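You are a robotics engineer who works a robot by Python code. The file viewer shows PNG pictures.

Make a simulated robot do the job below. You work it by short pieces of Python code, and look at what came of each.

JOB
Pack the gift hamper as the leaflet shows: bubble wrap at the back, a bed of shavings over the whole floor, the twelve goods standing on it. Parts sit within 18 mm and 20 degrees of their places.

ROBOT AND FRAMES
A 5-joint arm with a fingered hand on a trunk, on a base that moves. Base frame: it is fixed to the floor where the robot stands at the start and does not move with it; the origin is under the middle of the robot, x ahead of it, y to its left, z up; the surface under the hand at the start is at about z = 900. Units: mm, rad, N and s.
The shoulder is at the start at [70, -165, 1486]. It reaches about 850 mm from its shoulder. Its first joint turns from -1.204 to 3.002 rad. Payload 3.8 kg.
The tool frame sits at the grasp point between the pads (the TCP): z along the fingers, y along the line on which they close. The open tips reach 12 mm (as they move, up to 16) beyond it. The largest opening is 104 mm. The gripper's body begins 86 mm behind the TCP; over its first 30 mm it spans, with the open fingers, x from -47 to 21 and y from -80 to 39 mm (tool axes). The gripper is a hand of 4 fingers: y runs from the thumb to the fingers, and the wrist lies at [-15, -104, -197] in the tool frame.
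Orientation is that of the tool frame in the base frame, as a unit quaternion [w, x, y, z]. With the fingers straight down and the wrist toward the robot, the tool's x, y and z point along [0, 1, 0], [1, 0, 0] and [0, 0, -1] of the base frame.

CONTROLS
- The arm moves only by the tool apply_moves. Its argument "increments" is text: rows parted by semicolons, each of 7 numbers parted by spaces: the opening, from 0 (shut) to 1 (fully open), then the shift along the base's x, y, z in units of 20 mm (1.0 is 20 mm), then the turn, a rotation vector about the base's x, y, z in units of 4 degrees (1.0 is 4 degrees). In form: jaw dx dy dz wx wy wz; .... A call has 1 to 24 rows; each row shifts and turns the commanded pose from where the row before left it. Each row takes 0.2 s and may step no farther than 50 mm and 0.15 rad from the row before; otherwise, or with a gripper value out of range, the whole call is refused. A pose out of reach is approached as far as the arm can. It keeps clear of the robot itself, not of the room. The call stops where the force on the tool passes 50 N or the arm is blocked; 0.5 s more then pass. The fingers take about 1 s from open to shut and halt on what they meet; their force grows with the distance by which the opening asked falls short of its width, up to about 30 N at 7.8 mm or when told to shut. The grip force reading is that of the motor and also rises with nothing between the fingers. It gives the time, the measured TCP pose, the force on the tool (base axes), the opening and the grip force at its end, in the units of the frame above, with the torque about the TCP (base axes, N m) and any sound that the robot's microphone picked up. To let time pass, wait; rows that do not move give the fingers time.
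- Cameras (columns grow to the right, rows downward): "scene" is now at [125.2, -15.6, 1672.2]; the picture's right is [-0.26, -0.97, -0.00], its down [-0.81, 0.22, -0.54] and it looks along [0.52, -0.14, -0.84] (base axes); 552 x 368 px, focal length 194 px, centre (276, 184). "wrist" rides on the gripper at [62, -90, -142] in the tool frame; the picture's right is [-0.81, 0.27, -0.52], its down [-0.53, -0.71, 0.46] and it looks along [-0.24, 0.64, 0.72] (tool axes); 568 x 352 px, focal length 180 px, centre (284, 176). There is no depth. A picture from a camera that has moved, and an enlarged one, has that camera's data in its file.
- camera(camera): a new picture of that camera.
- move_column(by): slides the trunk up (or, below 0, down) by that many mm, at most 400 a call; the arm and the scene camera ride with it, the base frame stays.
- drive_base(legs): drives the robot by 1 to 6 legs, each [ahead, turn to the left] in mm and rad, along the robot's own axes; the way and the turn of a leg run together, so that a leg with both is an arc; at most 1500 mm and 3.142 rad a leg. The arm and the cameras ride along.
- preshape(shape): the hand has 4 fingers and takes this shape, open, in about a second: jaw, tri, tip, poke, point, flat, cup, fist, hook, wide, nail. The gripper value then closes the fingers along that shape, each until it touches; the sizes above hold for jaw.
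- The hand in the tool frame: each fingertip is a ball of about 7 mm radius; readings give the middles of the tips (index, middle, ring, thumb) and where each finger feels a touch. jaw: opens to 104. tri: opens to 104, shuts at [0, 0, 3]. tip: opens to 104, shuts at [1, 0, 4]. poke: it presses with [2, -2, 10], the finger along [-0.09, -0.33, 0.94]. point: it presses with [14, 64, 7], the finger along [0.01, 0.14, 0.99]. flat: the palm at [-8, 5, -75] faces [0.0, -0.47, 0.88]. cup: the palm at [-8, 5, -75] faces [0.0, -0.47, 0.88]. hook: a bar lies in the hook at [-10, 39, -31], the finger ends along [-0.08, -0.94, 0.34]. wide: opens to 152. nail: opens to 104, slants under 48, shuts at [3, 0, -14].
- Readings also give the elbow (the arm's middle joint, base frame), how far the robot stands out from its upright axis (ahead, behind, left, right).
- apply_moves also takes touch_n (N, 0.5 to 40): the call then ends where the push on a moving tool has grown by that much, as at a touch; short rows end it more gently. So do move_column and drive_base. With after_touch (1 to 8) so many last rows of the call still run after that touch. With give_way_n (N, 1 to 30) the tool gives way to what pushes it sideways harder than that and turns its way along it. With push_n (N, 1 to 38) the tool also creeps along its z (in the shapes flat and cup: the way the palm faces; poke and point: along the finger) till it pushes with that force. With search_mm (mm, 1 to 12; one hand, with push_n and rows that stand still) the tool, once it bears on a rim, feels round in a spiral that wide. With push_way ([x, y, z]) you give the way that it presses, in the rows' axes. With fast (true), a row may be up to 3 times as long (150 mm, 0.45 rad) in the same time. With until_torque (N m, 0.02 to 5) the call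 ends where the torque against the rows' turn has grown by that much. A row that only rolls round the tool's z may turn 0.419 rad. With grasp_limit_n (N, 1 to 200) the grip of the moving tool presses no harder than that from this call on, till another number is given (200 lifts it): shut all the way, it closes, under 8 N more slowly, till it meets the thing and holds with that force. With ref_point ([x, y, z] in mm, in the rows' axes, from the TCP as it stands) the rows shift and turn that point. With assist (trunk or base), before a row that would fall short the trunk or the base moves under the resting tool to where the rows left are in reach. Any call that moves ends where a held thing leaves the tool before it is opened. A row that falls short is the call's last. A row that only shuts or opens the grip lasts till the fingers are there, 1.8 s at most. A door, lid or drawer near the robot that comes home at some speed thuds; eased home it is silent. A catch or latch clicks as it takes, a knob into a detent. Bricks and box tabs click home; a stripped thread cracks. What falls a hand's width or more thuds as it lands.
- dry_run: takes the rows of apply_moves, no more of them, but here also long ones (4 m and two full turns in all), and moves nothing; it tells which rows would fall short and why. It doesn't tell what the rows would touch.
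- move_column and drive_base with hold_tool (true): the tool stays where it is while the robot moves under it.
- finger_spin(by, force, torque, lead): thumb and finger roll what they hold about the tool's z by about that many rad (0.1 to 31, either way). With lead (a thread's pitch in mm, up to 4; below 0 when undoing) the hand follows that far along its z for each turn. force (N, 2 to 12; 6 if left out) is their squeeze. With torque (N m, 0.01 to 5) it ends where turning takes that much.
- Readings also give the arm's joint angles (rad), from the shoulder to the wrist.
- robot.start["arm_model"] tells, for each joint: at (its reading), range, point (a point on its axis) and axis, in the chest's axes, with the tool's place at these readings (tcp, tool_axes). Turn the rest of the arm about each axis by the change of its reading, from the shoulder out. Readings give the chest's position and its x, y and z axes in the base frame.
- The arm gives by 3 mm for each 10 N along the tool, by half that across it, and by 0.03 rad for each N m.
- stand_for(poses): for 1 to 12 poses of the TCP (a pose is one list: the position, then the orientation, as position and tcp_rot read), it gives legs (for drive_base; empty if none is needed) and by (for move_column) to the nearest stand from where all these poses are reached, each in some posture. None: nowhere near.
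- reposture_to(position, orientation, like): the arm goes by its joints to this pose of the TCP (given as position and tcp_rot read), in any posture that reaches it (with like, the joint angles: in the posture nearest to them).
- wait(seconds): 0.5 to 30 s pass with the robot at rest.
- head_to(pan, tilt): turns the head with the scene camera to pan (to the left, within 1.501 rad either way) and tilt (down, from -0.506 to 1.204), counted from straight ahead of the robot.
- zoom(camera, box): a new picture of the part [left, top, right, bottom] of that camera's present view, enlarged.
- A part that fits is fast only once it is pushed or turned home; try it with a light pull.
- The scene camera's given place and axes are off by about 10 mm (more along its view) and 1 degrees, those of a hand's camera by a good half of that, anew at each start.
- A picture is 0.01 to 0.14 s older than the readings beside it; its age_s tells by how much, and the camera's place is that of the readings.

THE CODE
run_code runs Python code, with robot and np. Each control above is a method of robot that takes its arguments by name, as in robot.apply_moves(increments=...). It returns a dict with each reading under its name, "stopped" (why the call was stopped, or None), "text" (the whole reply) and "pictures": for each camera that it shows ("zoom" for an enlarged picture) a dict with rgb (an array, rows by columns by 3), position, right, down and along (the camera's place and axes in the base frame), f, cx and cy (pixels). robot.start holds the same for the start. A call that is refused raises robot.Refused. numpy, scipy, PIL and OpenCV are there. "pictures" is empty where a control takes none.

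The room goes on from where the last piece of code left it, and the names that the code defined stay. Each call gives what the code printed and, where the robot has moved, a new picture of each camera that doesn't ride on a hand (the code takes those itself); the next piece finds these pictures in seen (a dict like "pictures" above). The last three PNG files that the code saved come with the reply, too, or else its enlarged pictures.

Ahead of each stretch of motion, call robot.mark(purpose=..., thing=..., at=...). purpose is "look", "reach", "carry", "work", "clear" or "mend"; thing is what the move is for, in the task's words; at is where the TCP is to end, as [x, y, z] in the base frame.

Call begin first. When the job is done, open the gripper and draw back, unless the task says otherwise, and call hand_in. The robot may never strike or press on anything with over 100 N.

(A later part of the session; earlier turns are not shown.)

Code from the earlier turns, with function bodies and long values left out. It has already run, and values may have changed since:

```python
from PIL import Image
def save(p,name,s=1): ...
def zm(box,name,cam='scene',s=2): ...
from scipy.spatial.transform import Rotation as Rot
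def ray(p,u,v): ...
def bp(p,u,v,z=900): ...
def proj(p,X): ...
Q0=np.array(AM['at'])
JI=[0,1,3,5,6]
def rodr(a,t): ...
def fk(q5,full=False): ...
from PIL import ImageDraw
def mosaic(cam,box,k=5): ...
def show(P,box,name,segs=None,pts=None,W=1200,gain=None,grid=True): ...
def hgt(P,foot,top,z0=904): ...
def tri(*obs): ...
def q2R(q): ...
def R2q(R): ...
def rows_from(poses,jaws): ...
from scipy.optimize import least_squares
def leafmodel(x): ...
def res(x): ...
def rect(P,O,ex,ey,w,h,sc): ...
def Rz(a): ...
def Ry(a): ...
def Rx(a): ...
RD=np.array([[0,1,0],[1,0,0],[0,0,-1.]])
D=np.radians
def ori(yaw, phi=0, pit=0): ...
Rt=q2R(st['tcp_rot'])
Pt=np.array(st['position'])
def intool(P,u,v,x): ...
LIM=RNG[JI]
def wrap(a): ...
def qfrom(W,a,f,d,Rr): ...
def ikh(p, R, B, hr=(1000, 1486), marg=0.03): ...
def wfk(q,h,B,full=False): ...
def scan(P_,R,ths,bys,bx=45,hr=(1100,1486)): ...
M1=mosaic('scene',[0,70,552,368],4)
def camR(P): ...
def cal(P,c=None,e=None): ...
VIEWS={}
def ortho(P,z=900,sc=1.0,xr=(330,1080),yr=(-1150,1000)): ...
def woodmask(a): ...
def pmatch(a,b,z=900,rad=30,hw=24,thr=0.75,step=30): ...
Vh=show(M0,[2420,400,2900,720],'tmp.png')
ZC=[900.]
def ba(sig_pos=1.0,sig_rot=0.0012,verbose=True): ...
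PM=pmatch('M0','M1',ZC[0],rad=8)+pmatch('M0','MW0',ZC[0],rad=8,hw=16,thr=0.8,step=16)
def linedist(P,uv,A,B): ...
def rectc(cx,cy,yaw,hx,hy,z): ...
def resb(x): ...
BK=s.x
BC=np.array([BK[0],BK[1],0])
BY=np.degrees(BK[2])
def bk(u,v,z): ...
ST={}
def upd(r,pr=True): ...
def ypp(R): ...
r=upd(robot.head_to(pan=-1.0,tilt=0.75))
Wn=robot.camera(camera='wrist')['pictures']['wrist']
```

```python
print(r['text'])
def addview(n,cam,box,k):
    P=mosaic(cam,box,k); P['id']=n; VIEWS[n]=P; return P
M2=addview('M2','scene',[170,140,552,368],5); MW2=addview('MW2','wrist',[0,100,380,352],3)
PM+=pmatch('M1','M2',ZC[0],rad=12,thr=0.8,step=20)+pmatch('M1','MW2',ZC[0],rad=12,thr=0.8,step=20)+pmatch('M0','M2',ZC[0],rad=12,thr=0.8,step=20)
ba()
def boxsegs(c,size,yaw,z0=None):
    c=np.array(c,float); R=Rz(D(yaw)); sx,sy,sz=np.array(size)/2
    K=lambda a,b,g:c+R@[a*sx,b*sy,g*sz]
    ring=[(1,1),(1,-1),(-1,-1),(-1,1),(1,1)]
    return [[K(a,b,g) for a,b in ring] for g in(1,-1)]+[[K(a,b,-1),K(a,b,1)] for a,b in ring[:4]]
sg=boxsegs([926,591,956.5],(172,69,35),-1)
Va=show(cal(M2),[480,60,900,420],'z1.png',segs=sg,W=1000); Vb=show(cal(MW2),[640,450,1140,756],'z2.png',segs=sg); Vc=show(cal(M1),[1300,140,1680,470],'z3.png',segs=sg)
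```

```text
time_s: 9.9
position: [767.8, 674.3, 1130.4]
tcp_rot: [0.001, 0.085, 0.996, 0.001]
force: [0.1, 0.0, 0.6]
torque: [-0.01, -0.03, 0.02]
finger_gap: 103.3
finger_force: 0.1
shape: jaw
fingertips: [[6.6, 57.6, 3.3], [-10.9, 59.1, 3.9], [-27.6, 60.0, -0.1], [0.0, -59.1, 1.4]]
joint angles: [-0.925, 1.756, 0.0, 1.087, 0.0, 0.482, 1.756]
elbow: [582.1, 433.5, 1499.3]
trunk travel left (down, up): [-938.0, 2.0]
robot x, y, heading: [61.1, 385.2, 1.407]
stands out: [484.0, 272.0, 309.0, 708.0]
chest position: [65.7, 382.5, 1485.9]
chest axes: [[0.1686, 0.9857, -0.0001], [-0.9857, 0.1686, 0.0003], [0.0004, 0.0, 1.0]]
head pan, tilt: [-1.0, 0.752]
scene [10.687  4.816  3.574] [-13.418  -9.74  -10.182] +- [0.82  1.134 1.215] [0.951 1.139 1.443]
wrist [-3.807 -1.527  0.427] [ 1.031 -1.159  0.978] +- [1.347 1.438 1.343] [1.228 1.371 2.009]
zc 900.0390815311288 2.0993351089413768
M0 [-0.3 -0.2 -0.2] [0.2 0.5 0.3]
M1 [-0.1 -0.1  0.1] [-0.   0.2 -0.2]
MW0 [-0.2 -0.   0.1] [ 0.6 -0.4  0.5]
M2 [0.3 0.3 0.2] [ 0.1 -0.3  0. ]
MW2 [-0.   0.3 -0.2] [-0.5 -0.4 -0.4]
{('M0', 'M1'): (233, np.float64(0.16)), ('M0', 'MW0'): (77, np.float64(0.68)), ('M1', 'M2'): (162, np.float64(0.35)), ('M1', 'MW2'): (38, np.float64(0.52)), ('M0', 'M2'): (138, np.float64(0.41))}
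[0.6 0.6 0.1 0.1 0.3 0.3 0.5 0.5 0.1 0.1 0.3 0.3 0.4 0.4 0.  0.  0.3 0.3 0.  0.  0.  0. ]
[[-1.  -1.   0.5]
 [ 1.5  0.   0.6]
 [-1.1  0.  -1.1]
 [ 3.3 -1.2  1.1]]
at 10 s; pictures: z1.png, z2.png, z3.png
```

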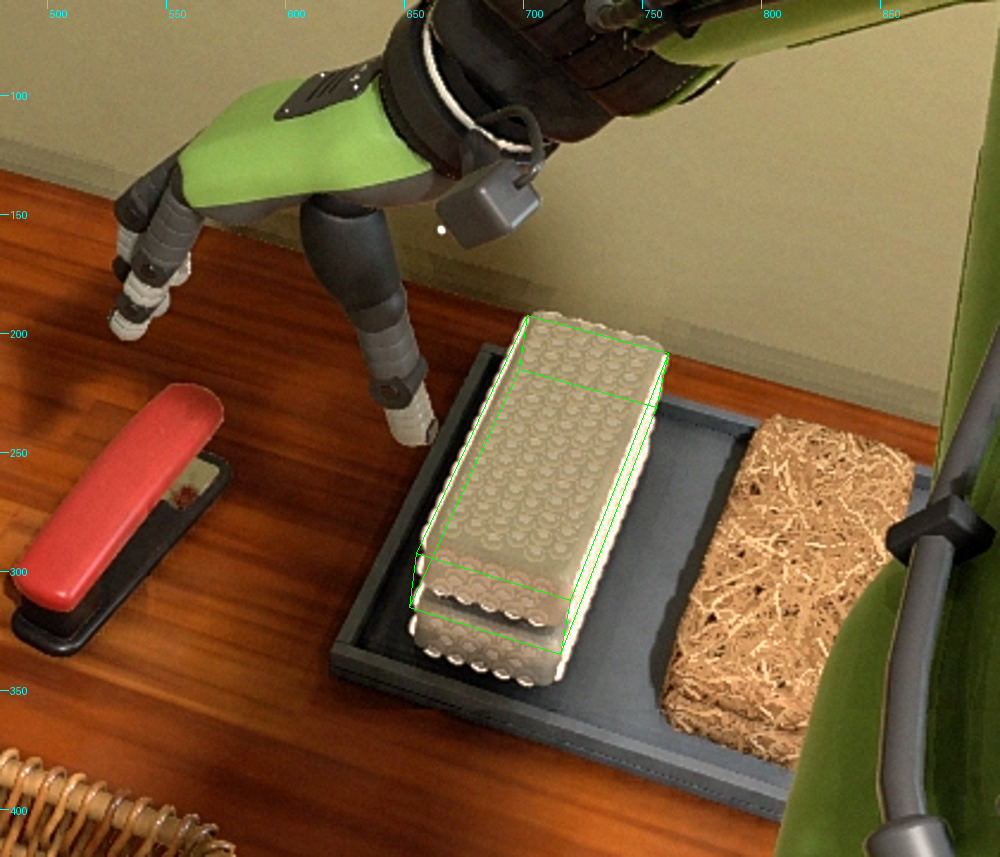

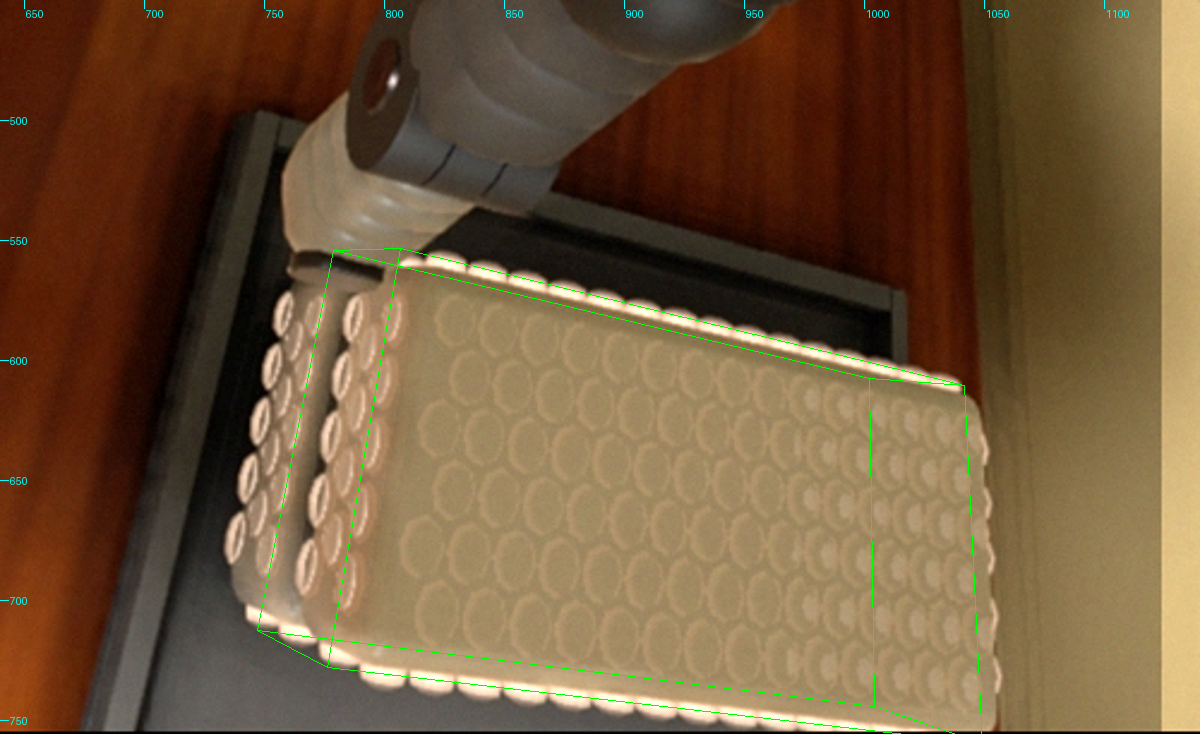

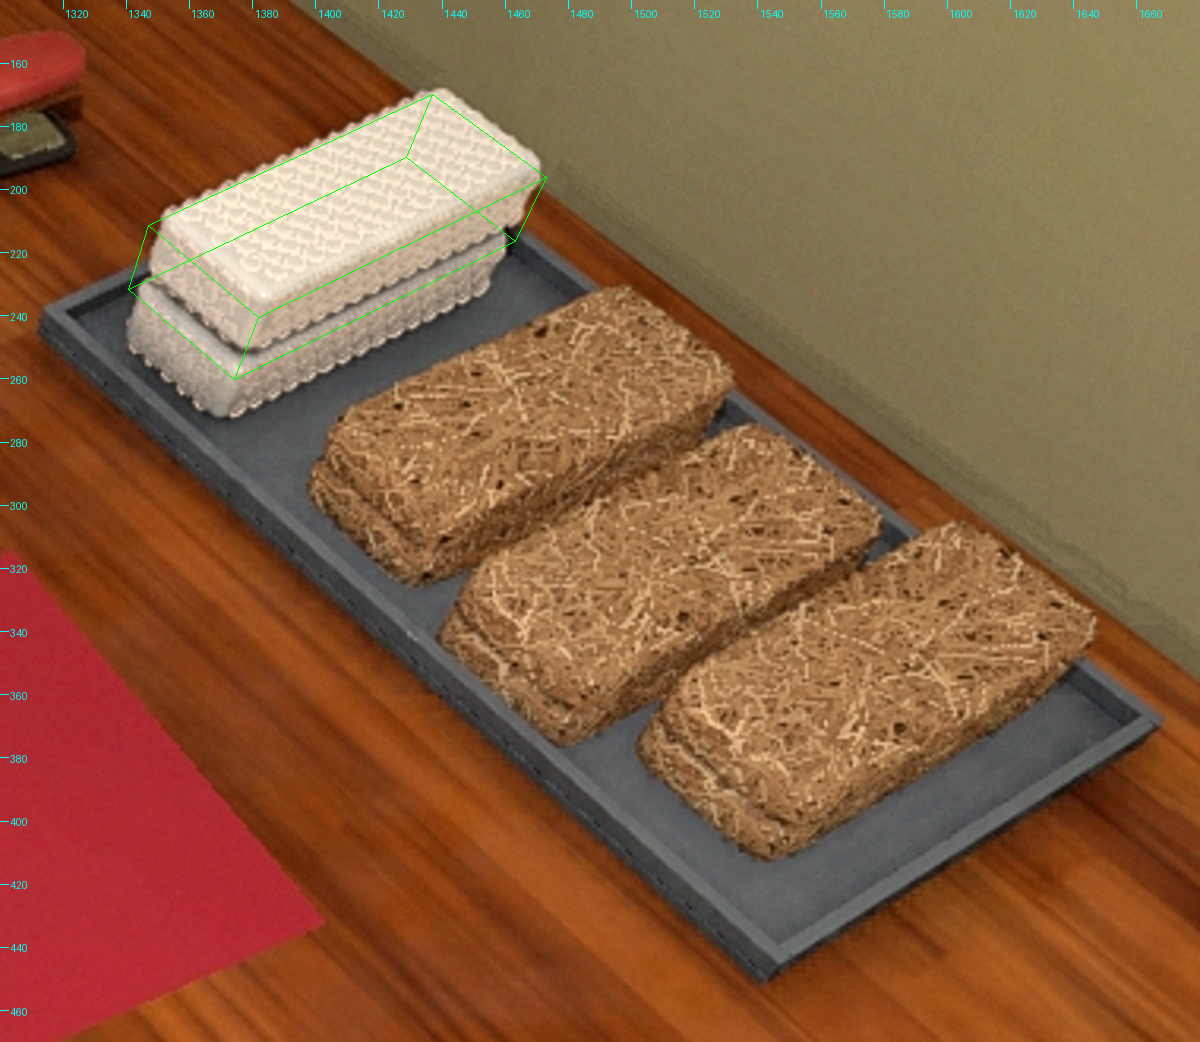

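```python
def totool(P,p,R):
    Q=dict(P); Q.update(position=R.T@(P['position']-p),right=R.T@P['right'],down=R.T@P['down'],along=R.T@P['along']); return Q
Ta=totool(cal(Va),ST['p'],ST['R']); Th=totool(cal(Vh),Pt,Rt)
for n,a,b in [('itip',(127,324),(135,305)),('idip',(126,306),(165,290)),('ipip',(149,271),(238,250)),('ttip',(413,424),(495,672)),('tIP',(399,393),(497,605)),('dot',(441,230),(868,420)),('mcp',(190,195),(400,180)),('tbase',(345,245),(622,380)),('cam',(488,205),(992,420)),('mpip',(125,210),(268,160))]:
    print(n,tri((Ta,a),(Th,b)))
def handsph(tips,gap=None):
    S=[]
    def chain(pts,rs,n=3):
        for (a,ra),(b,rb) in zip(zip(pts[:-1],rs[:-1]),zip(pts[1:],rs[1:])):
            for s in np.arange(n)/n: S.append(np.r_[np.array(a)*(1-s)+np.array(b)*s,ra*(1-s)+rb*s])
        S.append(np.r_[pts[-1],rs[-1]])
    for t,m,L1,L2 in zip(tips[:3],([7,25,-78],[-12,28,-81],[-30,24,-78]),(44,48,44),(42,46,42)):
        t=np.array(t,float);m=np.array(m,float); d=t-m; L=np.linalg.norm(d); d/=L
        a=(L*L+L1*L1-L2*L2)/(2*L); hh=np.sqrt(max(L1*L1-a*a,0)); n=np.array([0,d[2],-d[1]]); n/=np.linalg.norm(n)
        pip=m+d*a+n*hh; dip=t*0.58+pip*0.42+n*hh*0.15
        chain([t,dip,pip,m],[7,8,9.5,11])
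    t=np.array(tips[3],float); root=np.array([3,-20,-95.]); d=(t-root)/np.linalg.norm(t-root)
    chain([t,t-d*22,t-d*50,t-d*75,root],[8,10.5,12,17,16])
    for x in (5,-12,-29):
        chain([[x,20,-85],[x*0.85-2,-8,-118],[x*0.5-7,-45,-135]],[15,19,24],2)
    chain([[-15,-58,-138],[-15,-80,-165],[-15,-104,-197]],[34,38,42],2)
    chain([[64,-95,-150],[66,-102,-158]],[15,16],1)
    return np.array(S)
def drawsph(V,S,name):
    im=Image.fromarray(V['rgb']); d=ImageDraw.Draw(im)
    for s in S:
        u,v=proj(V,s[:3]); rr=V['f']*s[3]/((s[:3]-V['position'])@V['along']); d.ellipse([u-rr,v-rr,u+rr,v+rr],outline=(0,255,255))
    im.save(name)
S=handsph(ST['fingertips']); drawsph(Ta,S,'z1.png'); drawsph(Th,S,'z2.png')
```

```text
itip (array([12.706, 56.041, -0.942]), [0.2, 0.2])
idip (array([ 29.29 ,  45.055, -25.678]), [1.6, 1.6])
ipip (array([ 19.45 ,  42.4  , -37.893]), [0.3, 0.3])
ttip (array([ 10.12 , -63.519,  -7.383]), [0.6, 0.6])
tIP (array([ -5.449, -48.669,  -4.599]), [1.2, 1.2])
dot (array([  83.914,  -95.254, -160.353]), [0.5, 0.5])
mcp (array([ 16.081,  27.64 , -76.409]), [0.7, 0.7])
tbase (array([ 30.351, -41.134, -92.876]), [1.7, 1.7])
cam (array([  78.923, -106.143, -171.139]), [0.1, 0.1])
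mpip (array([ 11.968,  56.549, -53.792]), [1.6, 1.6])
at 10 s; pictures: z1.png, z2.png
```

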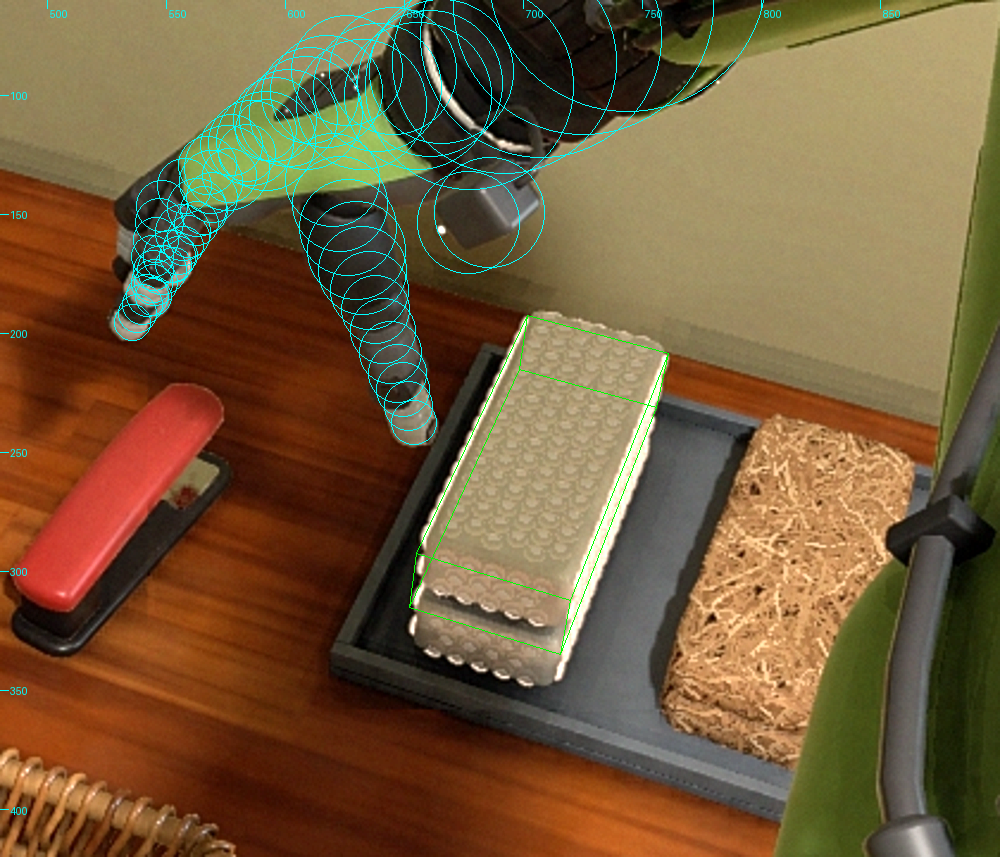

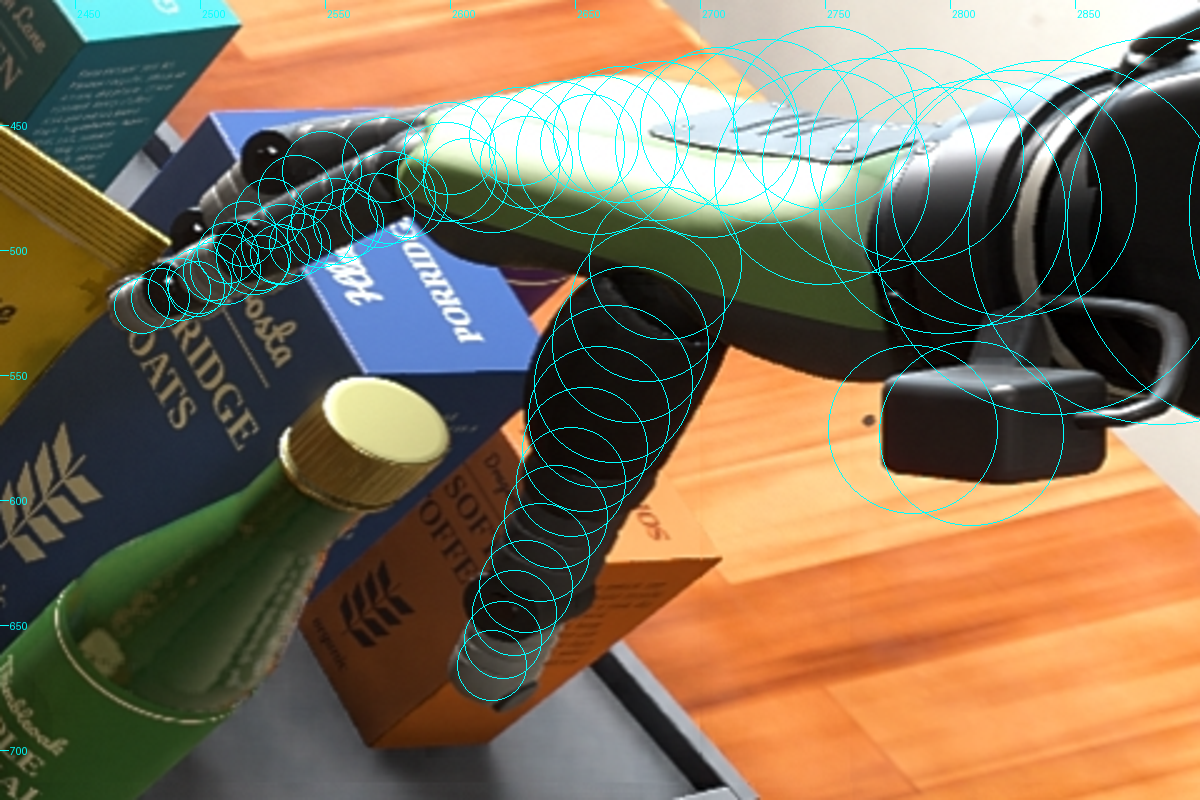

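```python
def handsph(tips):
    S=[]
    def chain(pts,rs,n=3):
        for (a,ra),(b,rb) in zip(zip(pts[:-1],rs[:-1]),zip(pts[1:],rs[1:])):
            for s in np.arange(n)/n: S.append(np.r_[np.array(a)*(1-s)+np.array(b)*s,ra*(1-s)+rb*s])
        S.append(np.r_[pts[-1],rs[-1]])
    for t,m,L1,L2 in zip(tips[:3],([7,25,-78],[-12,28,-81],[-30,24,-78]),(45,50,45),(43.5,49.5,43.5)):
        t=np.array(t,float);m=np.array(m,float); d=t-m; L=np.linalg.norm(d); d/=L
        a=(L*L+L1*L1-L2*L2)/(2*L); hh=np.sqrt(max(L1*L1-a*a,0)); n=np.array([0,d[2],-d[1]]); n/=np.linalg.norm(n)
        pip=m+d*a+n*hh; dip=t*0.58+pip*0.42+n*hh*0.2
        chain([t,dip,pip,m],[7,8,9.5,11])
    t=np.array(tips[3],float); root=np.array([2,-22,-94.]); d=(t-root)/np.linalg.norm(t-root)
    chain([t,t-d*22,t-d*50,t-d*75,root],[8.5,11,12,17,16])
    for x in (5,-12,-29):
        chain([[x,18,-84],[x*0.85-2,-12,-112],[x*0.5-7,-50,-128]],[15,20,26],2)
    chain([[-15,-58,-138],[-15,-80,-165],[-15,-104,-197]],[34,38,44],2)
    chain([[64,-96,-150],[66,-104,-160]],[13,16],1)
    return np.array(S)
# obstacles: name -> list of ('box',centre,half,R) or ('cyl',centre,r,halfh)
ENV={}
def B_(c,size,yaw=0,R=None): return ('box',np.array(c,float),np.array(size,float)/2,Rz(D(yaw)) if R is None else R)
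def C_(x,y,z0,z1,dia): return ('cyl',np.array([x,y,(z0+z1)/2]),dia/2,(z1-z0)/2)
def sdf(o,X):
    if o[0]=='box':
        d=np.abs((X-o[1])@o[3])-o[2]
    else:
        Y=X-o[1]; d=np.stack([np.hypot(Y[:,0],Y[:,1])-o[2],np.abs(Y[:,2])-o[3]],1)
    return np.linalg.norm(np.maximum(d,0),axis=1)+np.minimum(d.max(1),0)
def basket_env():
    L=[];sl=np.arctan2(22,93)
    for k,(h0,ln) in enumerate(((121.5,430),(185,300),(121.5,430),(185,300))):
        Rk=Rz(D(BY)+k*np.pi/2)
        L.append(B_(BC+Rk@[h0+11+3,0,0]+[0,0,953],(6,ln,96),R=Rk@Ry(sl)))
        L.append(B_(BC+Rk@[h0+26,0,0]+[0,0,1000],(14,ln,14),R=Rk))
    return L
def setbasket():
    global BC,BY,BK
    s=least_squares(resb,BK); BK=s.x; BC=np.array([BK[0],BK[1],0]); BY=np.degrees(BK[2]); print(BK,BY)
    ENV['basket']=basket_env(); ENV['floor']=[B_(bk(0,0,903),(243,370,8),BY)]
setbasket()
ENV['counter']=[B_([720,-100,450],(744,2200,900),-1)]
ENV['wall']=[B_([1190,0,1000],(200,5000,2000),-1),B_([0,1090,1000],(3000,200,2000),-1)]
ENV['leaflet']=[B_([880,-128,1030],(10,430,305),R=Rz(D(5))@Ry(0.53))]
ENV['sill']=[B_([1040,-900,1080],(120,1200,50),-1)]
ENV['basket2']=[B_([560,800,945],(240,340,90),-1)]
ENV['jam']=[C_(800,900,900,1020,70)]; ENV['stapler']=[B_([890,770,930],(180,60,60),-5)]
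ENV['goods']=[B_([590,-760,1005],(420,350,210),-1)]
ENV['bub1']=[B_([929,590,960],(170,70,34),-1)];ENV['bub2']=[B_([928,590,922],(170,70,36),-1)]
ENV['A']=[B_([927,469,926],(175,75,44),-1)];ENV['B']=[B_([909,377,926],(175,75,44),-1)];ENV['C']=[B_([934,294,926],(175,75,44),-1)]
def armsph(q,h,B,HS):
    p,R,pts,axs=wfk(q,h,B,True)
    S=[np.c_[p+HS[:,:3]@R.T,HS[:,3]]]
    for a,b,r0,r1 in ((pts[1],pts[2],75,62),(pts[2],pts[3],62,46)):
        s=np.linspace(0,1,9)[:,None]; S.append(np.c_[a*(1-s)+b*s,r0*(1-s)+r1*s])
    return np.vstack(S)
def clear(S,skip=()):
    out={}
    for n,L in ENV.items():
        if n in skip: continue
        d=np.min([sdf(o,S[:,:3])-S[:,3] for o in L],0); i=int(np.argmin(d)); out[n]=(round(float(d[i]),1),i)
    return out
def pathclear(cfgs,HS,skip=(),lim=40):
    best={}
    for k,(q,h,B) in enumerate(cfgs):
        for n,(d,i) in clear(armsph(q,h,B,HS),skip).items():
            if d<lim and (n not in best or d<best[n][0]): best[n]=(d,'sph%d'%i,'%d/%d'%(k,len(cfgs)-1))
    return best
def ikarm(p,R,h,B,q0,w=150.):
    def res(q):
        a,b=wfk(q,h,B); return np.r_[(a-p)*5,Rot.from_matrix(b@R.T).as_rotvec()*w]
    s=least_squares(res,np.clip(q0,LIM[:,0]+.021,LIM[:,1]-.021),bounds=(LIM[:,0]+.02,LIM[:,1]-.02)); return s.x,np.linalg.norm(s.fun[:3])/5,np.degrees(np.linalg.norm(s.fun[3:])/w)
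def ikfull(p,R,B,q0,h0):
    def res(x):
        a,b=wfk(x[:5],x[5],B); return np.r_[(a-p),Rot.from_matrix(b@R.T).as_rotvec()*150]
    s=least_squares(res,np.r_[q0,h0],x_scale=[1,1,1,1,1,300]); return s.x[:5],s.x[5],np.linalg.norm(s.fun)
def qpath(qs,step=36,rstep=0.115):
    # smooth joint path through the list qs, sampled to rows with eased ends
    from scipy.interpolate import PchipInterpolator
    qs=np.array(qs); 
    def dist(a,b):
        (p1,R1),(p2,R2)=fk(a),fk(b)
        return max(np.linalg.norm(p1-p2)/step,Rot.from_matrix(R1@R2.T).magnitude()/rstep,np.abs(a-b).max()/0.16,1e-6)
    t=np.r_[0,np.cumsum([dist(a,b) for a,b in zip(qs[:-1],qs[1:])])]
    f=PchipInterpolator(t,qs); tt=np.linspace(0,t[-1],150); Q=f(tt)
    s=np.r_[0,np.cumsum([dist(a,b) for a,b in zip(Q[:-1],Q[1:])])]
    n=int(np.ceil(s[-1]+1.1))
    if n<=2: wts=np.ones(n)
    else:
        wts=np.ones(n); wts[0]=0.55; wts[-1]=0.35
    u=np.r_[0,np.cumsum(wts)]/wts.sum()*s[-1]
    return f(np.interp(u,s,tt))
def lin(c0,c1,n=10):
    return [(c0[0]+(c1[0]-c0[0])*s,c0[1]+(c1[1]-c0[1])*s,tuple(np.array(c0[2])+(np.array(c1[2])-np.array(c0[2]))*s)) for s in np.linspace(0,1,n+1)]
CMD={'q':Q0[JI].copy()}
def run_q(Q,jaw,dry=False,**kw):
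    ps=[wfk(q,0,ST['B']) for q in Q]; n=len(ps)-1
    jaws=[jaw]*n if np.isscalar(jaw) else list(jaw)
    r=None
    for a in range(0,n,24):
        txt=rows_from(ps[a:a+25],jaws[a:a+24])
        if dry: return robot.dry_run(increments=txt)['text']
        r=upd(robot.apply_moves(increments=txt,**kw))
        if r['stopped']: CMD['q']=ST['q'].copy(); return r
    CMD['q']=np.array(Q[-1]); return r
PHI=26
Rg=ori(89,PHI); pg=np.array([920,590,960])-Rg@[-1,0,7]
print(pg,ikh(pg,Rg,ST['B']))
qg,hg=[s for s in ikh(pg,Rg,ST['B']) if s[0][0]<0][0]
HS=handsph(ST['fingertips'])
Q=qpath([CMD['q'],qg]); print(len(Q),wfk(qg,ST['h'],ST['B'])[0])
print(pathclear([(q,ST['h'],ST['B']) for q in Q]+lin((qg,ST['h'],ST['B']),(qg,hg,ST['B'])),HS))
print(run_q(Q,1,dry=True))
```

```text
[ 582.985 -313.714    0.079  147.499  212.442 1000.171  124.367  189.386  909.402] 4.538817802485309
[916.033 590.069 965.853] [(array([-0.864,  1.675,  0.665,  0.647,  1.273]), np.float64(1248.2350392158723))]
8 [ 916.063  590.062 1203.819]
{'bub1': (6.4, 'sph33', '18/18'), 'A': (21.1, 'sph30', '18/18'), 'bub2': (23.3, 'sph0', '18/18')}
every row is in reach
fingertips at the last pose, as now bent (base frame): [[912.0, 648.0, 1198.0], [927.0, 648.0, 1205.0], [941.0, 648.0, 1216.0], [914.0, 531.0, 1202.0]]
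at 10 s; pictures: scene
```

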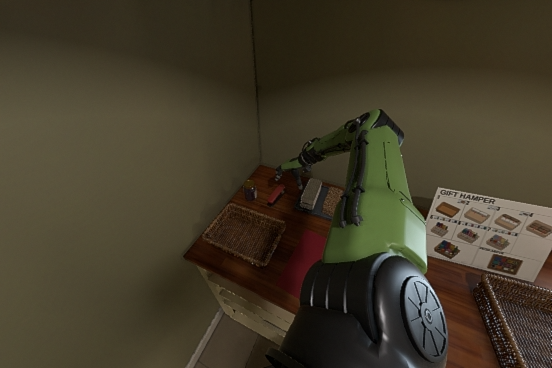

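```python
robot.mark(purpose='reach',thing='bubble wrap',at=pg.round().tolist())
r=upd(robot.preshape(shape='tri')); print(r['fingertips'])
r=run_q(Q,1)
r=upd(robot.move_column(by=float(pg[2]+60-ST['p'][2])))
def snap(cam,box=None):
    if box is None: p=robot.camera(camera=cam)['pictures'][cam]
    else: p=robot.zoom(camera=cam,box=[float(x) for x in box])['pictures']['zoom']
    p=dict(p); p['cam']=cam; p['rgb']=p['rgb'].astype(np.uint8); return cal(p)
def look(cam,X,rad,name,segs=None,pts=None,W=1100,k=None):
    # enlarged picture about the point X, rad mm to each side
    b=snap(cam); u,v=proj(b,X); dd=np.array(X)-b['position']; rp=b['f']*rad/(dd@b['along'])*(np.linalg.norm(dd)/(dd@b['along']))**0.5
    H,Wd=b['rgb'].shape[:2]; hw=min(rp*1.25,Wd/2); hh=hw*H/Wd
    u=np.clip(u,hw,Wd-hw); v=np.clip(v,hh,H-hh)
    p=snap(cam,[u-hw,v-hh,u+hw,v+hh])
    V=show(p,[0,0,Wd,H],name,segs=segs,pts=pts,W=W,grid=False); V['tp']=ST['p'].copy(); V['tR']=ST['R'].copy(); return V
def tipsw(): return [ST['p']+ST['R']@np.array(t) for t in ST['fingertips']]
sg=boxsegs([929,590,960],(170,68,33),-1)
Va=look('wrist',[900,590,970],120,'z1.png',sg,tipsw()); Vb=look('scene',[900,590,1000],140,'z2.png',sg,tipsw())
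```

```text
t 10.8 stop None p [ 767.8  674.2 1130.4] ypp [80.2  0.1  0.1] F [0.3, 0.1, -0.8] gap 102.1 0.1 B [ 65.6 382.4  80.3] h 1485.9 q [-0.925  1.756  1.087  0.482  1.756] fkerr [-1.1 -2.1 -0.7]
[[9.0, 58.3, 3.6], [-8.7, 58.6, 3.9], [-24.8, -8.2, -49.8], [0.0, -59.1, 1.4]]
t 12.8 stop None p [ 916.4  589.1 1202.7] ypp [88.8 26.  -0.1] F [-0.1, 0.2, 1.1] gap 102.1 0.1 B [ 65.7 382.6  80.3] h 1485.9 q [-0.866  1.674  0.663  0.648  1.276] fkerr [ 0.2  0.3 -0.5]
   > joints allow a turn about the tool's z of: [0.0, 0.0]
t 15.4 stop None p [ 914.   589.1 1025.6] ypp [88.8 26.  -0.1] F [-0.4, -0.9, -0.6] gap 102.1 0.1 B [ 64.5 381.4  80.3] h 1310.7 q [-0.866  1.674  0.667  0.642  1.274] fkerr [-1.   1.  -1.8]
at 15 s; pictures: scene, z1.png, z2.png
```

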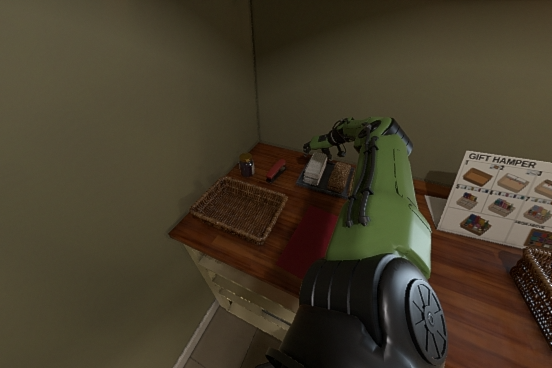

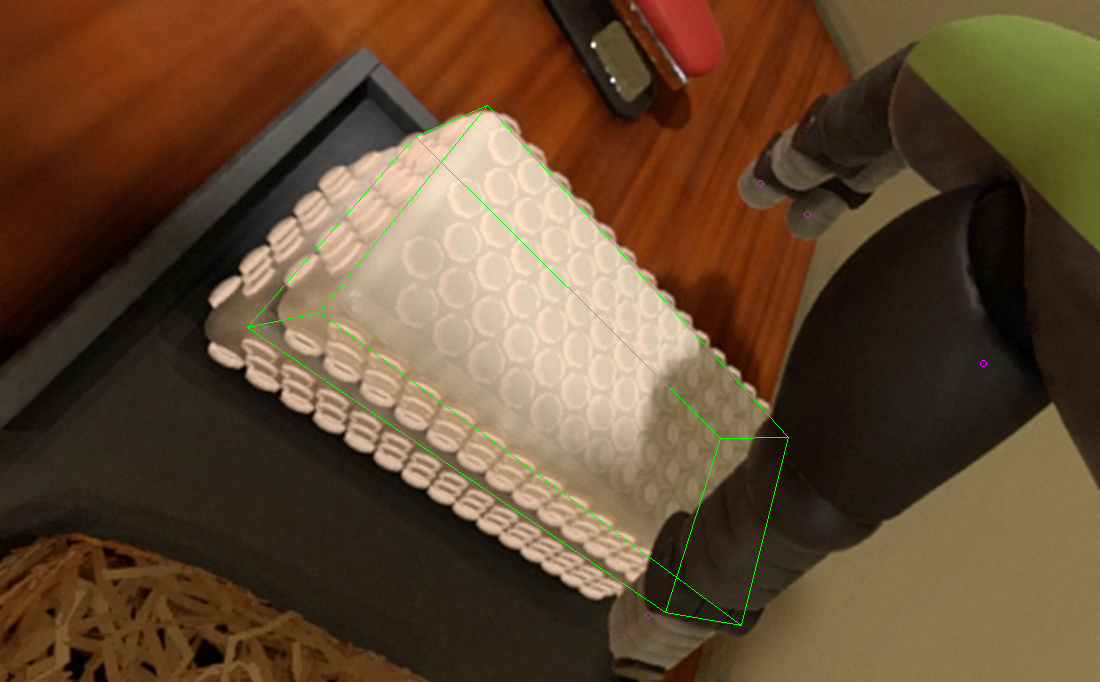

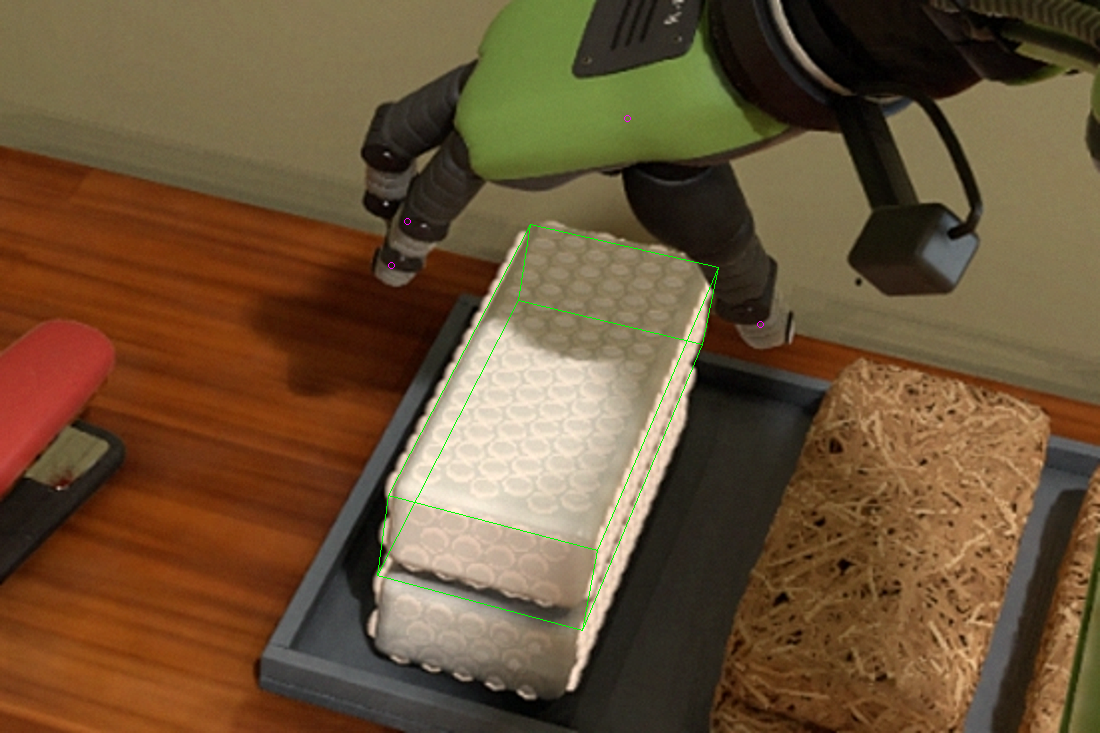

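```python
r=upd(robot.move_column(by=-58.0,touch_n=6))
def grip(j,lim=None,n=1):
    kw={} if lim is None else {'grasp_limit_n':lim}
    r=upd(robot.apply_moves(increments=';'.join(['%.3f 0 0 0 0 0 0'%j]*n),**kw)); print('   tips',r['fingertips']); return r
if not r['stopped']:
    r=grip(0,10)
    Va=look('wrist',[900,590,970],110,'z1.png',sg,tipsw()); Vb=look('scene',[900,590,980],120,'z2.png',sg,tipsw())
```

```text
t 19.6 stop None p [914.9 588.  968.6] ypp [88.8 26.  -0.1] F [-0.2, -0.2, 0.0] gap 102.1 0.0 B [ 65.3 382.3  80.3] h 1253.7 q [-0.866  1.674  0.668  0.642  1.276] fkerr [-0.5 -1.2 -1.5]
t 21.2 stop None p [915.1 587.8 968.4] ypp [88.7 26.  -0.2] F [-0.2, 0.2, -0.8] gap 66.8 10.0 B [ 65.1 382.2  80.3] h 1253.7 q [-0.866  1.674  0.67   0.639  1.274] fkerr [-0.1 -1.6 -1.4]
   > mean force: [0.01, -0.06, -0.33]
   > touch: [[9.3, 37.5, 3.7], [-9.0, 36.7, 3.4], -, [0.0, -34.8, 3.3]]
   > joints allow a turn about the tool's z of: [0.0, 0.0]
   tips [[8.3, 42.0, 4.2], [-8.6, 42.2, 3.7], [-25.1, -7.3, -56.8], [0.0, -40.9, 3.6]]
at 21 s; pictures: scene, z1.png, z2.png
```

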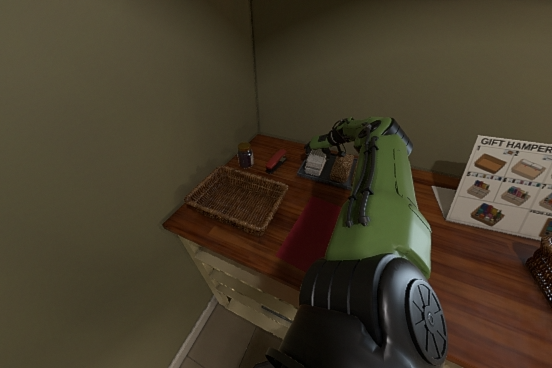

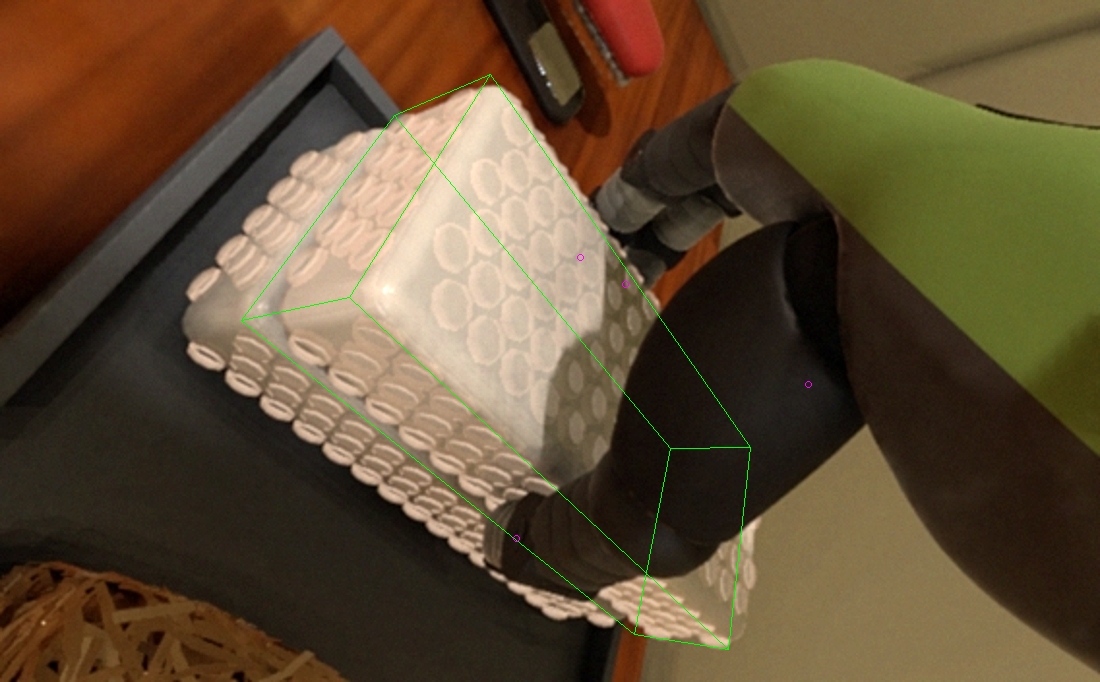

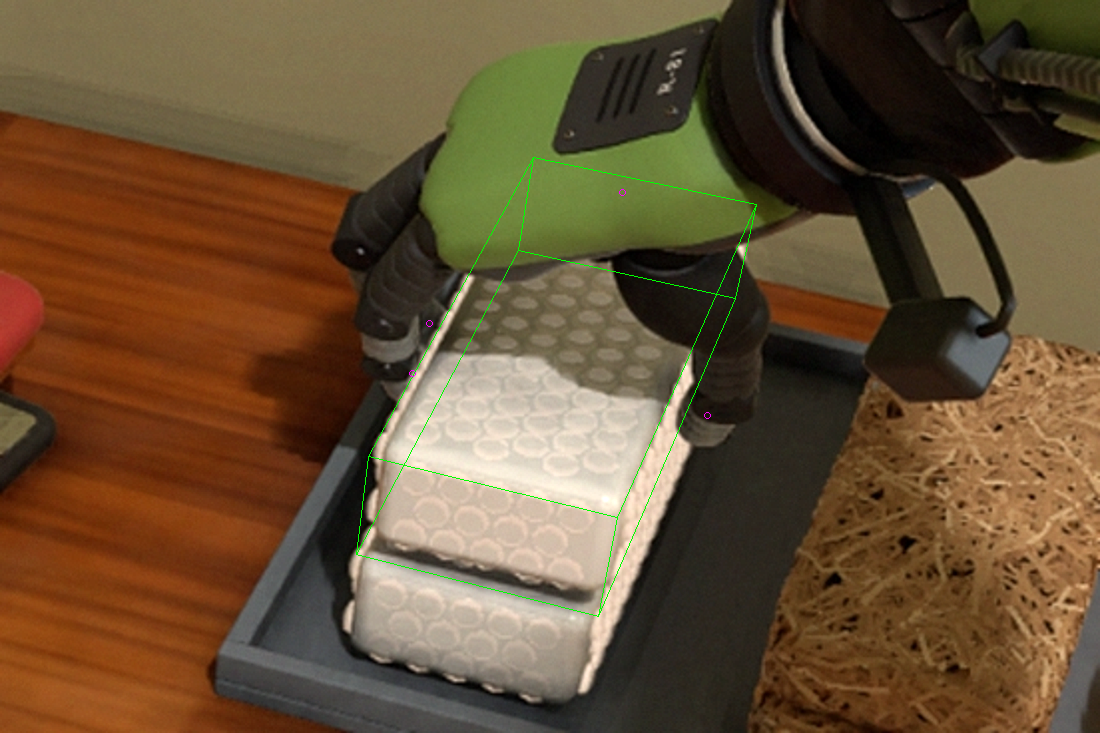

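```python
Tb=totool(Vb,ST['p'],ST['R']); Ta2=totool(Va,ST['p'],ST['R'])
def ontx(P,u,v,x):
    o,d=ray(P,u,v); return o+d*(x-o[0])/d[0]
Vd=look('scene',ST['p']+ST['R']@[0,10,-30],65,'z1.png',None,tipsw()); Td=totool(Vd,ST['p'],ST['R'])
HS=handsph(ST['fingertips']); drawsph(Td,HS,'z2.png')
print(Td['position'])
```

```text
[ 460.268 -126.872 -787.505]
at 21 s; pictures: z1.png, z2.png
```

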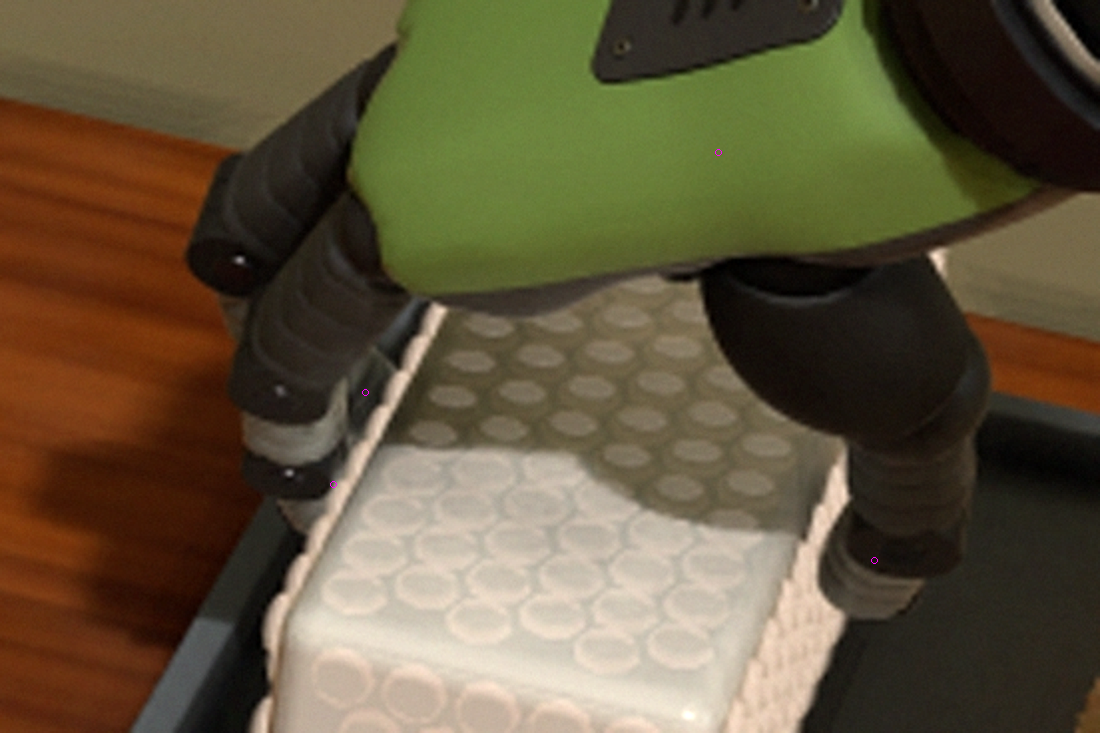

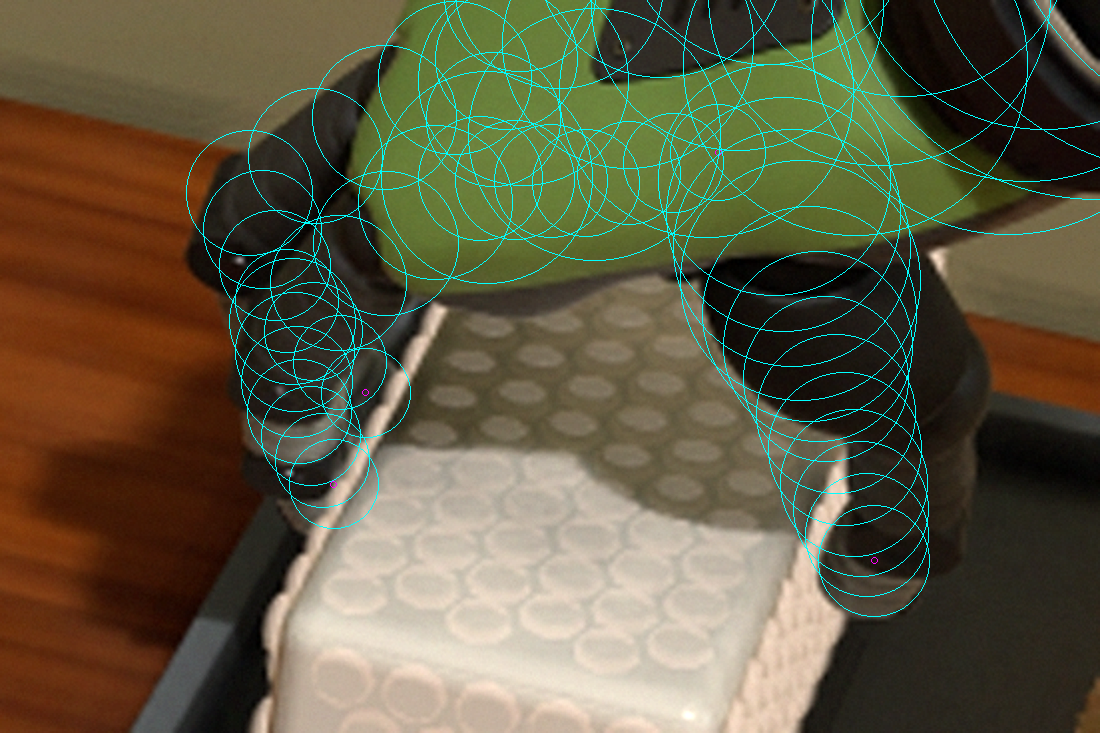

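```python
for n,(u,v),x in [('iDIP',(290,478),15.5),('iPIP',(281,393),16.5),('mPIP',(236,262),0),('tIP',(906,550),10),('tMP',(925,385),0),('tthenar',(820,310),0),('ttip',(868,570),0)]:
    print(n,ontx(Td,u,v,x))
print('thumb IP from wrist cam',ontx(Ta2,520,510,10))
```

```text
iDIP [15.5   46.354 -7.134]
iPIP [ 16.5    46.508 -33.037]
mPIP [  0.     58.747 -39.361]
tIP [ 10.    -47.239 -18.789]
tMP [  0.    -45.358 -48.029]
tthenar [  0.    -29.391 -61.31 ]
ttip [  0.    -40.135   6.657]
thumb IP from wrist cam [ 10.    -42.546 -17.453]
at 21 s; pictures: none, as the robot has not moved
```

```python
def handsph(tips):
    S=[]
    def chain(pts,rs,n=3):
        for (a,ra),(b,rb) in zip(zip(pts[:-1],rs[:-1]),zip(pts[1:],rs[1:])):
            for s in np.arange(n)/n: S.append(np.r_[np.array(a)*(1-s)+np.array(b)*s,ra*(1-s)+rb*s])
        S.append(np.r_[pts[-1],rs[-1]])
    def two(t,m,L1,L2,sg):
        t=np.array(t,float);m=np.array(m,float); d=t-m; L=np.linalg.norm(d); d/=L
        a=(L*L+L1*L1-L2*L2)/(2*L); hh=np.sqrt(max(L1*L1-a*a,0)); n=sg*np.array([0,d[2],-d[1]]); n/=np.linalg.norm(n)
        return t,m,m+d*a+n*hh,n*hh
    for t,m,L1,L2 in zip(tips[:3],([7,25,-78],[-12,28,-81],[-30,24,-78]),(47.5,50.5,47),(40.5,47,40)):
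        t,m,pip,n=two(t,m,L1,L2,1); chain([t,t*0.62+pip*0.38+n*0.2,pip,m],[7,8,9.5,11])
    t,m,mp,n=two(tips[3],[2,-20,-85],45,52,-1); chain([t,t*0.58+mp*0.42+n*0.15,mp,(mp+m)/2-n*0.15,m],[8,10.3,11.5,17,16])
    for x in (5,-12,-29):
        chain([[x,18,-84],[x*0.85-2,-12,-112],[x*0.5-7,-50,-128]],[15,20,26],2)
    chain([[-15,-58,-138],[-15,-80,-165],[-15,-104,-197]],[34,38,44],2)
    chain([[64,-96,-150],[66,-104,-160]],[13,16],1)
    return np.array(S)
def tritips(y): return [[8.5,y,4],[-8.6,y,3.7],[-25,-7.5,-55],[0,-y+1,3.4]]
def boxsph(size,r=3,n=(7,3,2)):
    g=np.meshgrid(*[np.linspace(-s/2+r,s/2-r,k) for s,k in zip(size,n)]); X=np.stack([a.ravel() for a in g],1); return np.c_[X,np.full(len(X),r)]
HELD={}
def hold(name,c,Ro,S):
    HELD.update(name=name,c=ST['R'].T@(np.array(c)-ST['p']),R=ST['R'].T@Ro,S=S)
def heldsph(): return np.c_[HELD['c']+HELD['S'][:,:3]@HELD['R'].T,HELD['S'][:,3]]
def toolfor(c,Ro):
    R=Ro@HELD['R'].T; return np.array(c)-R@HELD['c'],R
def arc(B,L,d):
    x,y,t=B
    if abs(d)<1e-6: return (x+L*np.cos(t),y+L*np.sin(t),t)
    return (x+L/d*(np.sin(t+d)-np.sin(t)),y-L/d*(np.cos(t+d)-np.cos(t)),t+d)
# flat pieces: object x = across (tool y), object y = along, z up
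def flatpose(u,v,z0,size,pit):
    Ro=Rz(D(BY))@Ry(-D(pit)); piv=bk(u-size[0]/2,v,z0)
    return piv+Ro@[size[0]/2,0,size[2]/2],Ro
BUB=(72,174,36)
hold('bub1',[930,588.7,961.5],Rz(D(88.7)),boxsph(BUB,3,(3,7,2)))
print(HELD['c'])
del ENV['bub1']
def posesph(p,R,HS): return np.c_[p+HS[:,:3]@R.T,HS[:,3]]
for pit in (0,8,12,16,20):
    c,Ro=flatpose(82,-90,908,BUB,pit); p,R=toolfor(c,Ro)
    print(pit,p,[clear(posesph(p,R,X))[k] for X in (handsph(tritips(42)),handsph(tritips(46)),heldsph()) for k in('basket','floor')])
def stands(p,R,B0,Ls,ds,hr=(1150,1486),q4=0.45,branch=lambda q:q[0]<0.3 and q[4]>0.5):
    out=[]
    for L in Ls:
        for d in ds:
            B=arc(B0,L,D(d))
            for q,h in ikh(p,R,B,hr,0.08):
                if q[2]>q4 and branch(q): out.append((L,d,B,q,h))
    return out
c,Ro=flatpose(82,-90,908,BUB,16); p,R=toolfor(c,Ro)
for L,d,B,q,h in stands(p,R,ST['B'],range(-500,-149,50),range(-80,1,10)): print(L,d,np.round(B[:2]),q.round(2),round(h))
```

```text
[-10.343   1.266  12.722]
0 [ 669.439 -382.212  932.9  ] [(-11.1, 16), (11.5, 0), (-12.1, 16), (12.2, 0), (4.3, 40), (1.0, 0)]
8 [ 665.647 -382.513  937.496] [(-0.8, 13), (13.9, 30), (-3.2, 13), (13.3, 30), (7.5, 34), (1.4, 0)]
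12 [ 663.521 -382.682  939.583] [(4.3, 13), (13.2, 30), (1.2, 0), (12.4, 30), (8.8, 0), (1.6, 0)]
16 [ 661.255 -382.861  941.517] [(8.4, 0), (12.4, 30), (4.9, 0), (11.3, 30), (8.8, 0), (1.7, 0)]
20 [ 658.86  -383.052  943.288] [(12.2, 0), (11.5, 30), (8.8, 0), (10.1, 30), (8.9, 0), (1.8, 0)]
-500 -30 [-142.  -67.] [-0.16  1.04  0.73 -0.35  1.01] 1408
-400 -40 [-129.   42.] [-1.01  1.67  0.98 -0.25  1.95] 1272
-350 -50 [-128.  104.] [-1.06  1.9   0.86 -0.05  2.05] 1202
-350 -40 [-105.   84.] [-0.81  1.49  0.91 -0.17  1.68] 1288
-300 -50 [-100.  143.] [-0.94  1.77  0.85 -0.01  1.87] 1207
-300 -40 [-81. 127.] [-0.64  1.35  0.75 -0.04  1.46] 1312
-250 -50 [-73. 183.] [-0.84  1.65  0.79  0.07  1.72] 1215
-250 -40 [-56. 169.] [-0.55  1.27  0.56  0.13  1.34] 1321
-200 -50 [-45. 223.] [-0.76  1.56  0.68  0.18  1.6 ] 1220
-150 -50 [-18. 263.] [-0.72  1.52  0.52  0.34  1.54] 1210
at 21 s; pictures: none, as the robot has not moved
```

```python
def allsph():
    H=handsph(ST['fingertips'])
    return np.vstack([H,heldsph()]) if HELD else H
def drivecfgs(q,h,B,legs,n=12):
    out=[]
    for L,d in legs:
        out+=[(q,h,arc(B,L*s,d*s)) for s in np.linspace(0,1,n+1)]; B=out[-1][2]
    return out
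def baseclear(cf):
    # room between the base's circle (283 mm) and the cabinet's front
    return round(min(365+0.0175*B[1]-B[0]-283 for _,_,B in cf),1)
leg=[[-300,float(D(-40))]]
cf=drivecfgs(ST['q'],1425,ST['B'],leg); print(pathclear(cf,allsph(),lim=80),baseclear(cf))
robot.mark(purpose='carry',thing='bubble wrap',at=p.round().tolist())
r=upd(robot.move_column(by=float(1425-ST['h'])))
Va=look('wrist',ST['p'],130,'z1.png',None,tipsw())
```

```text
{'wall': (70.2, 'sph69', '2/12'), 'leaflet': (-6.0, 'sph75', '8/12')} 23.6
t 23.8 stop None p [ 916.1  588.2 1139.5] ypp [88.8 25.9 -0.1] F [-1.0, -0.4, -0.8] gap 67.1 10.0 B [ 65.2 381.9  80.3] h 1423.6 q [-0.866  1.674  0.665  0.646  1.276] fkerr [ 0.7 -0.2 -1.1]
   > touch: [[9.2, 37.2, 4.6], [-9.7, 37.1, 4.6], -, [-0.6, -35.0, 2.6]]
at 24 s; pictures: scene, z1.png
```

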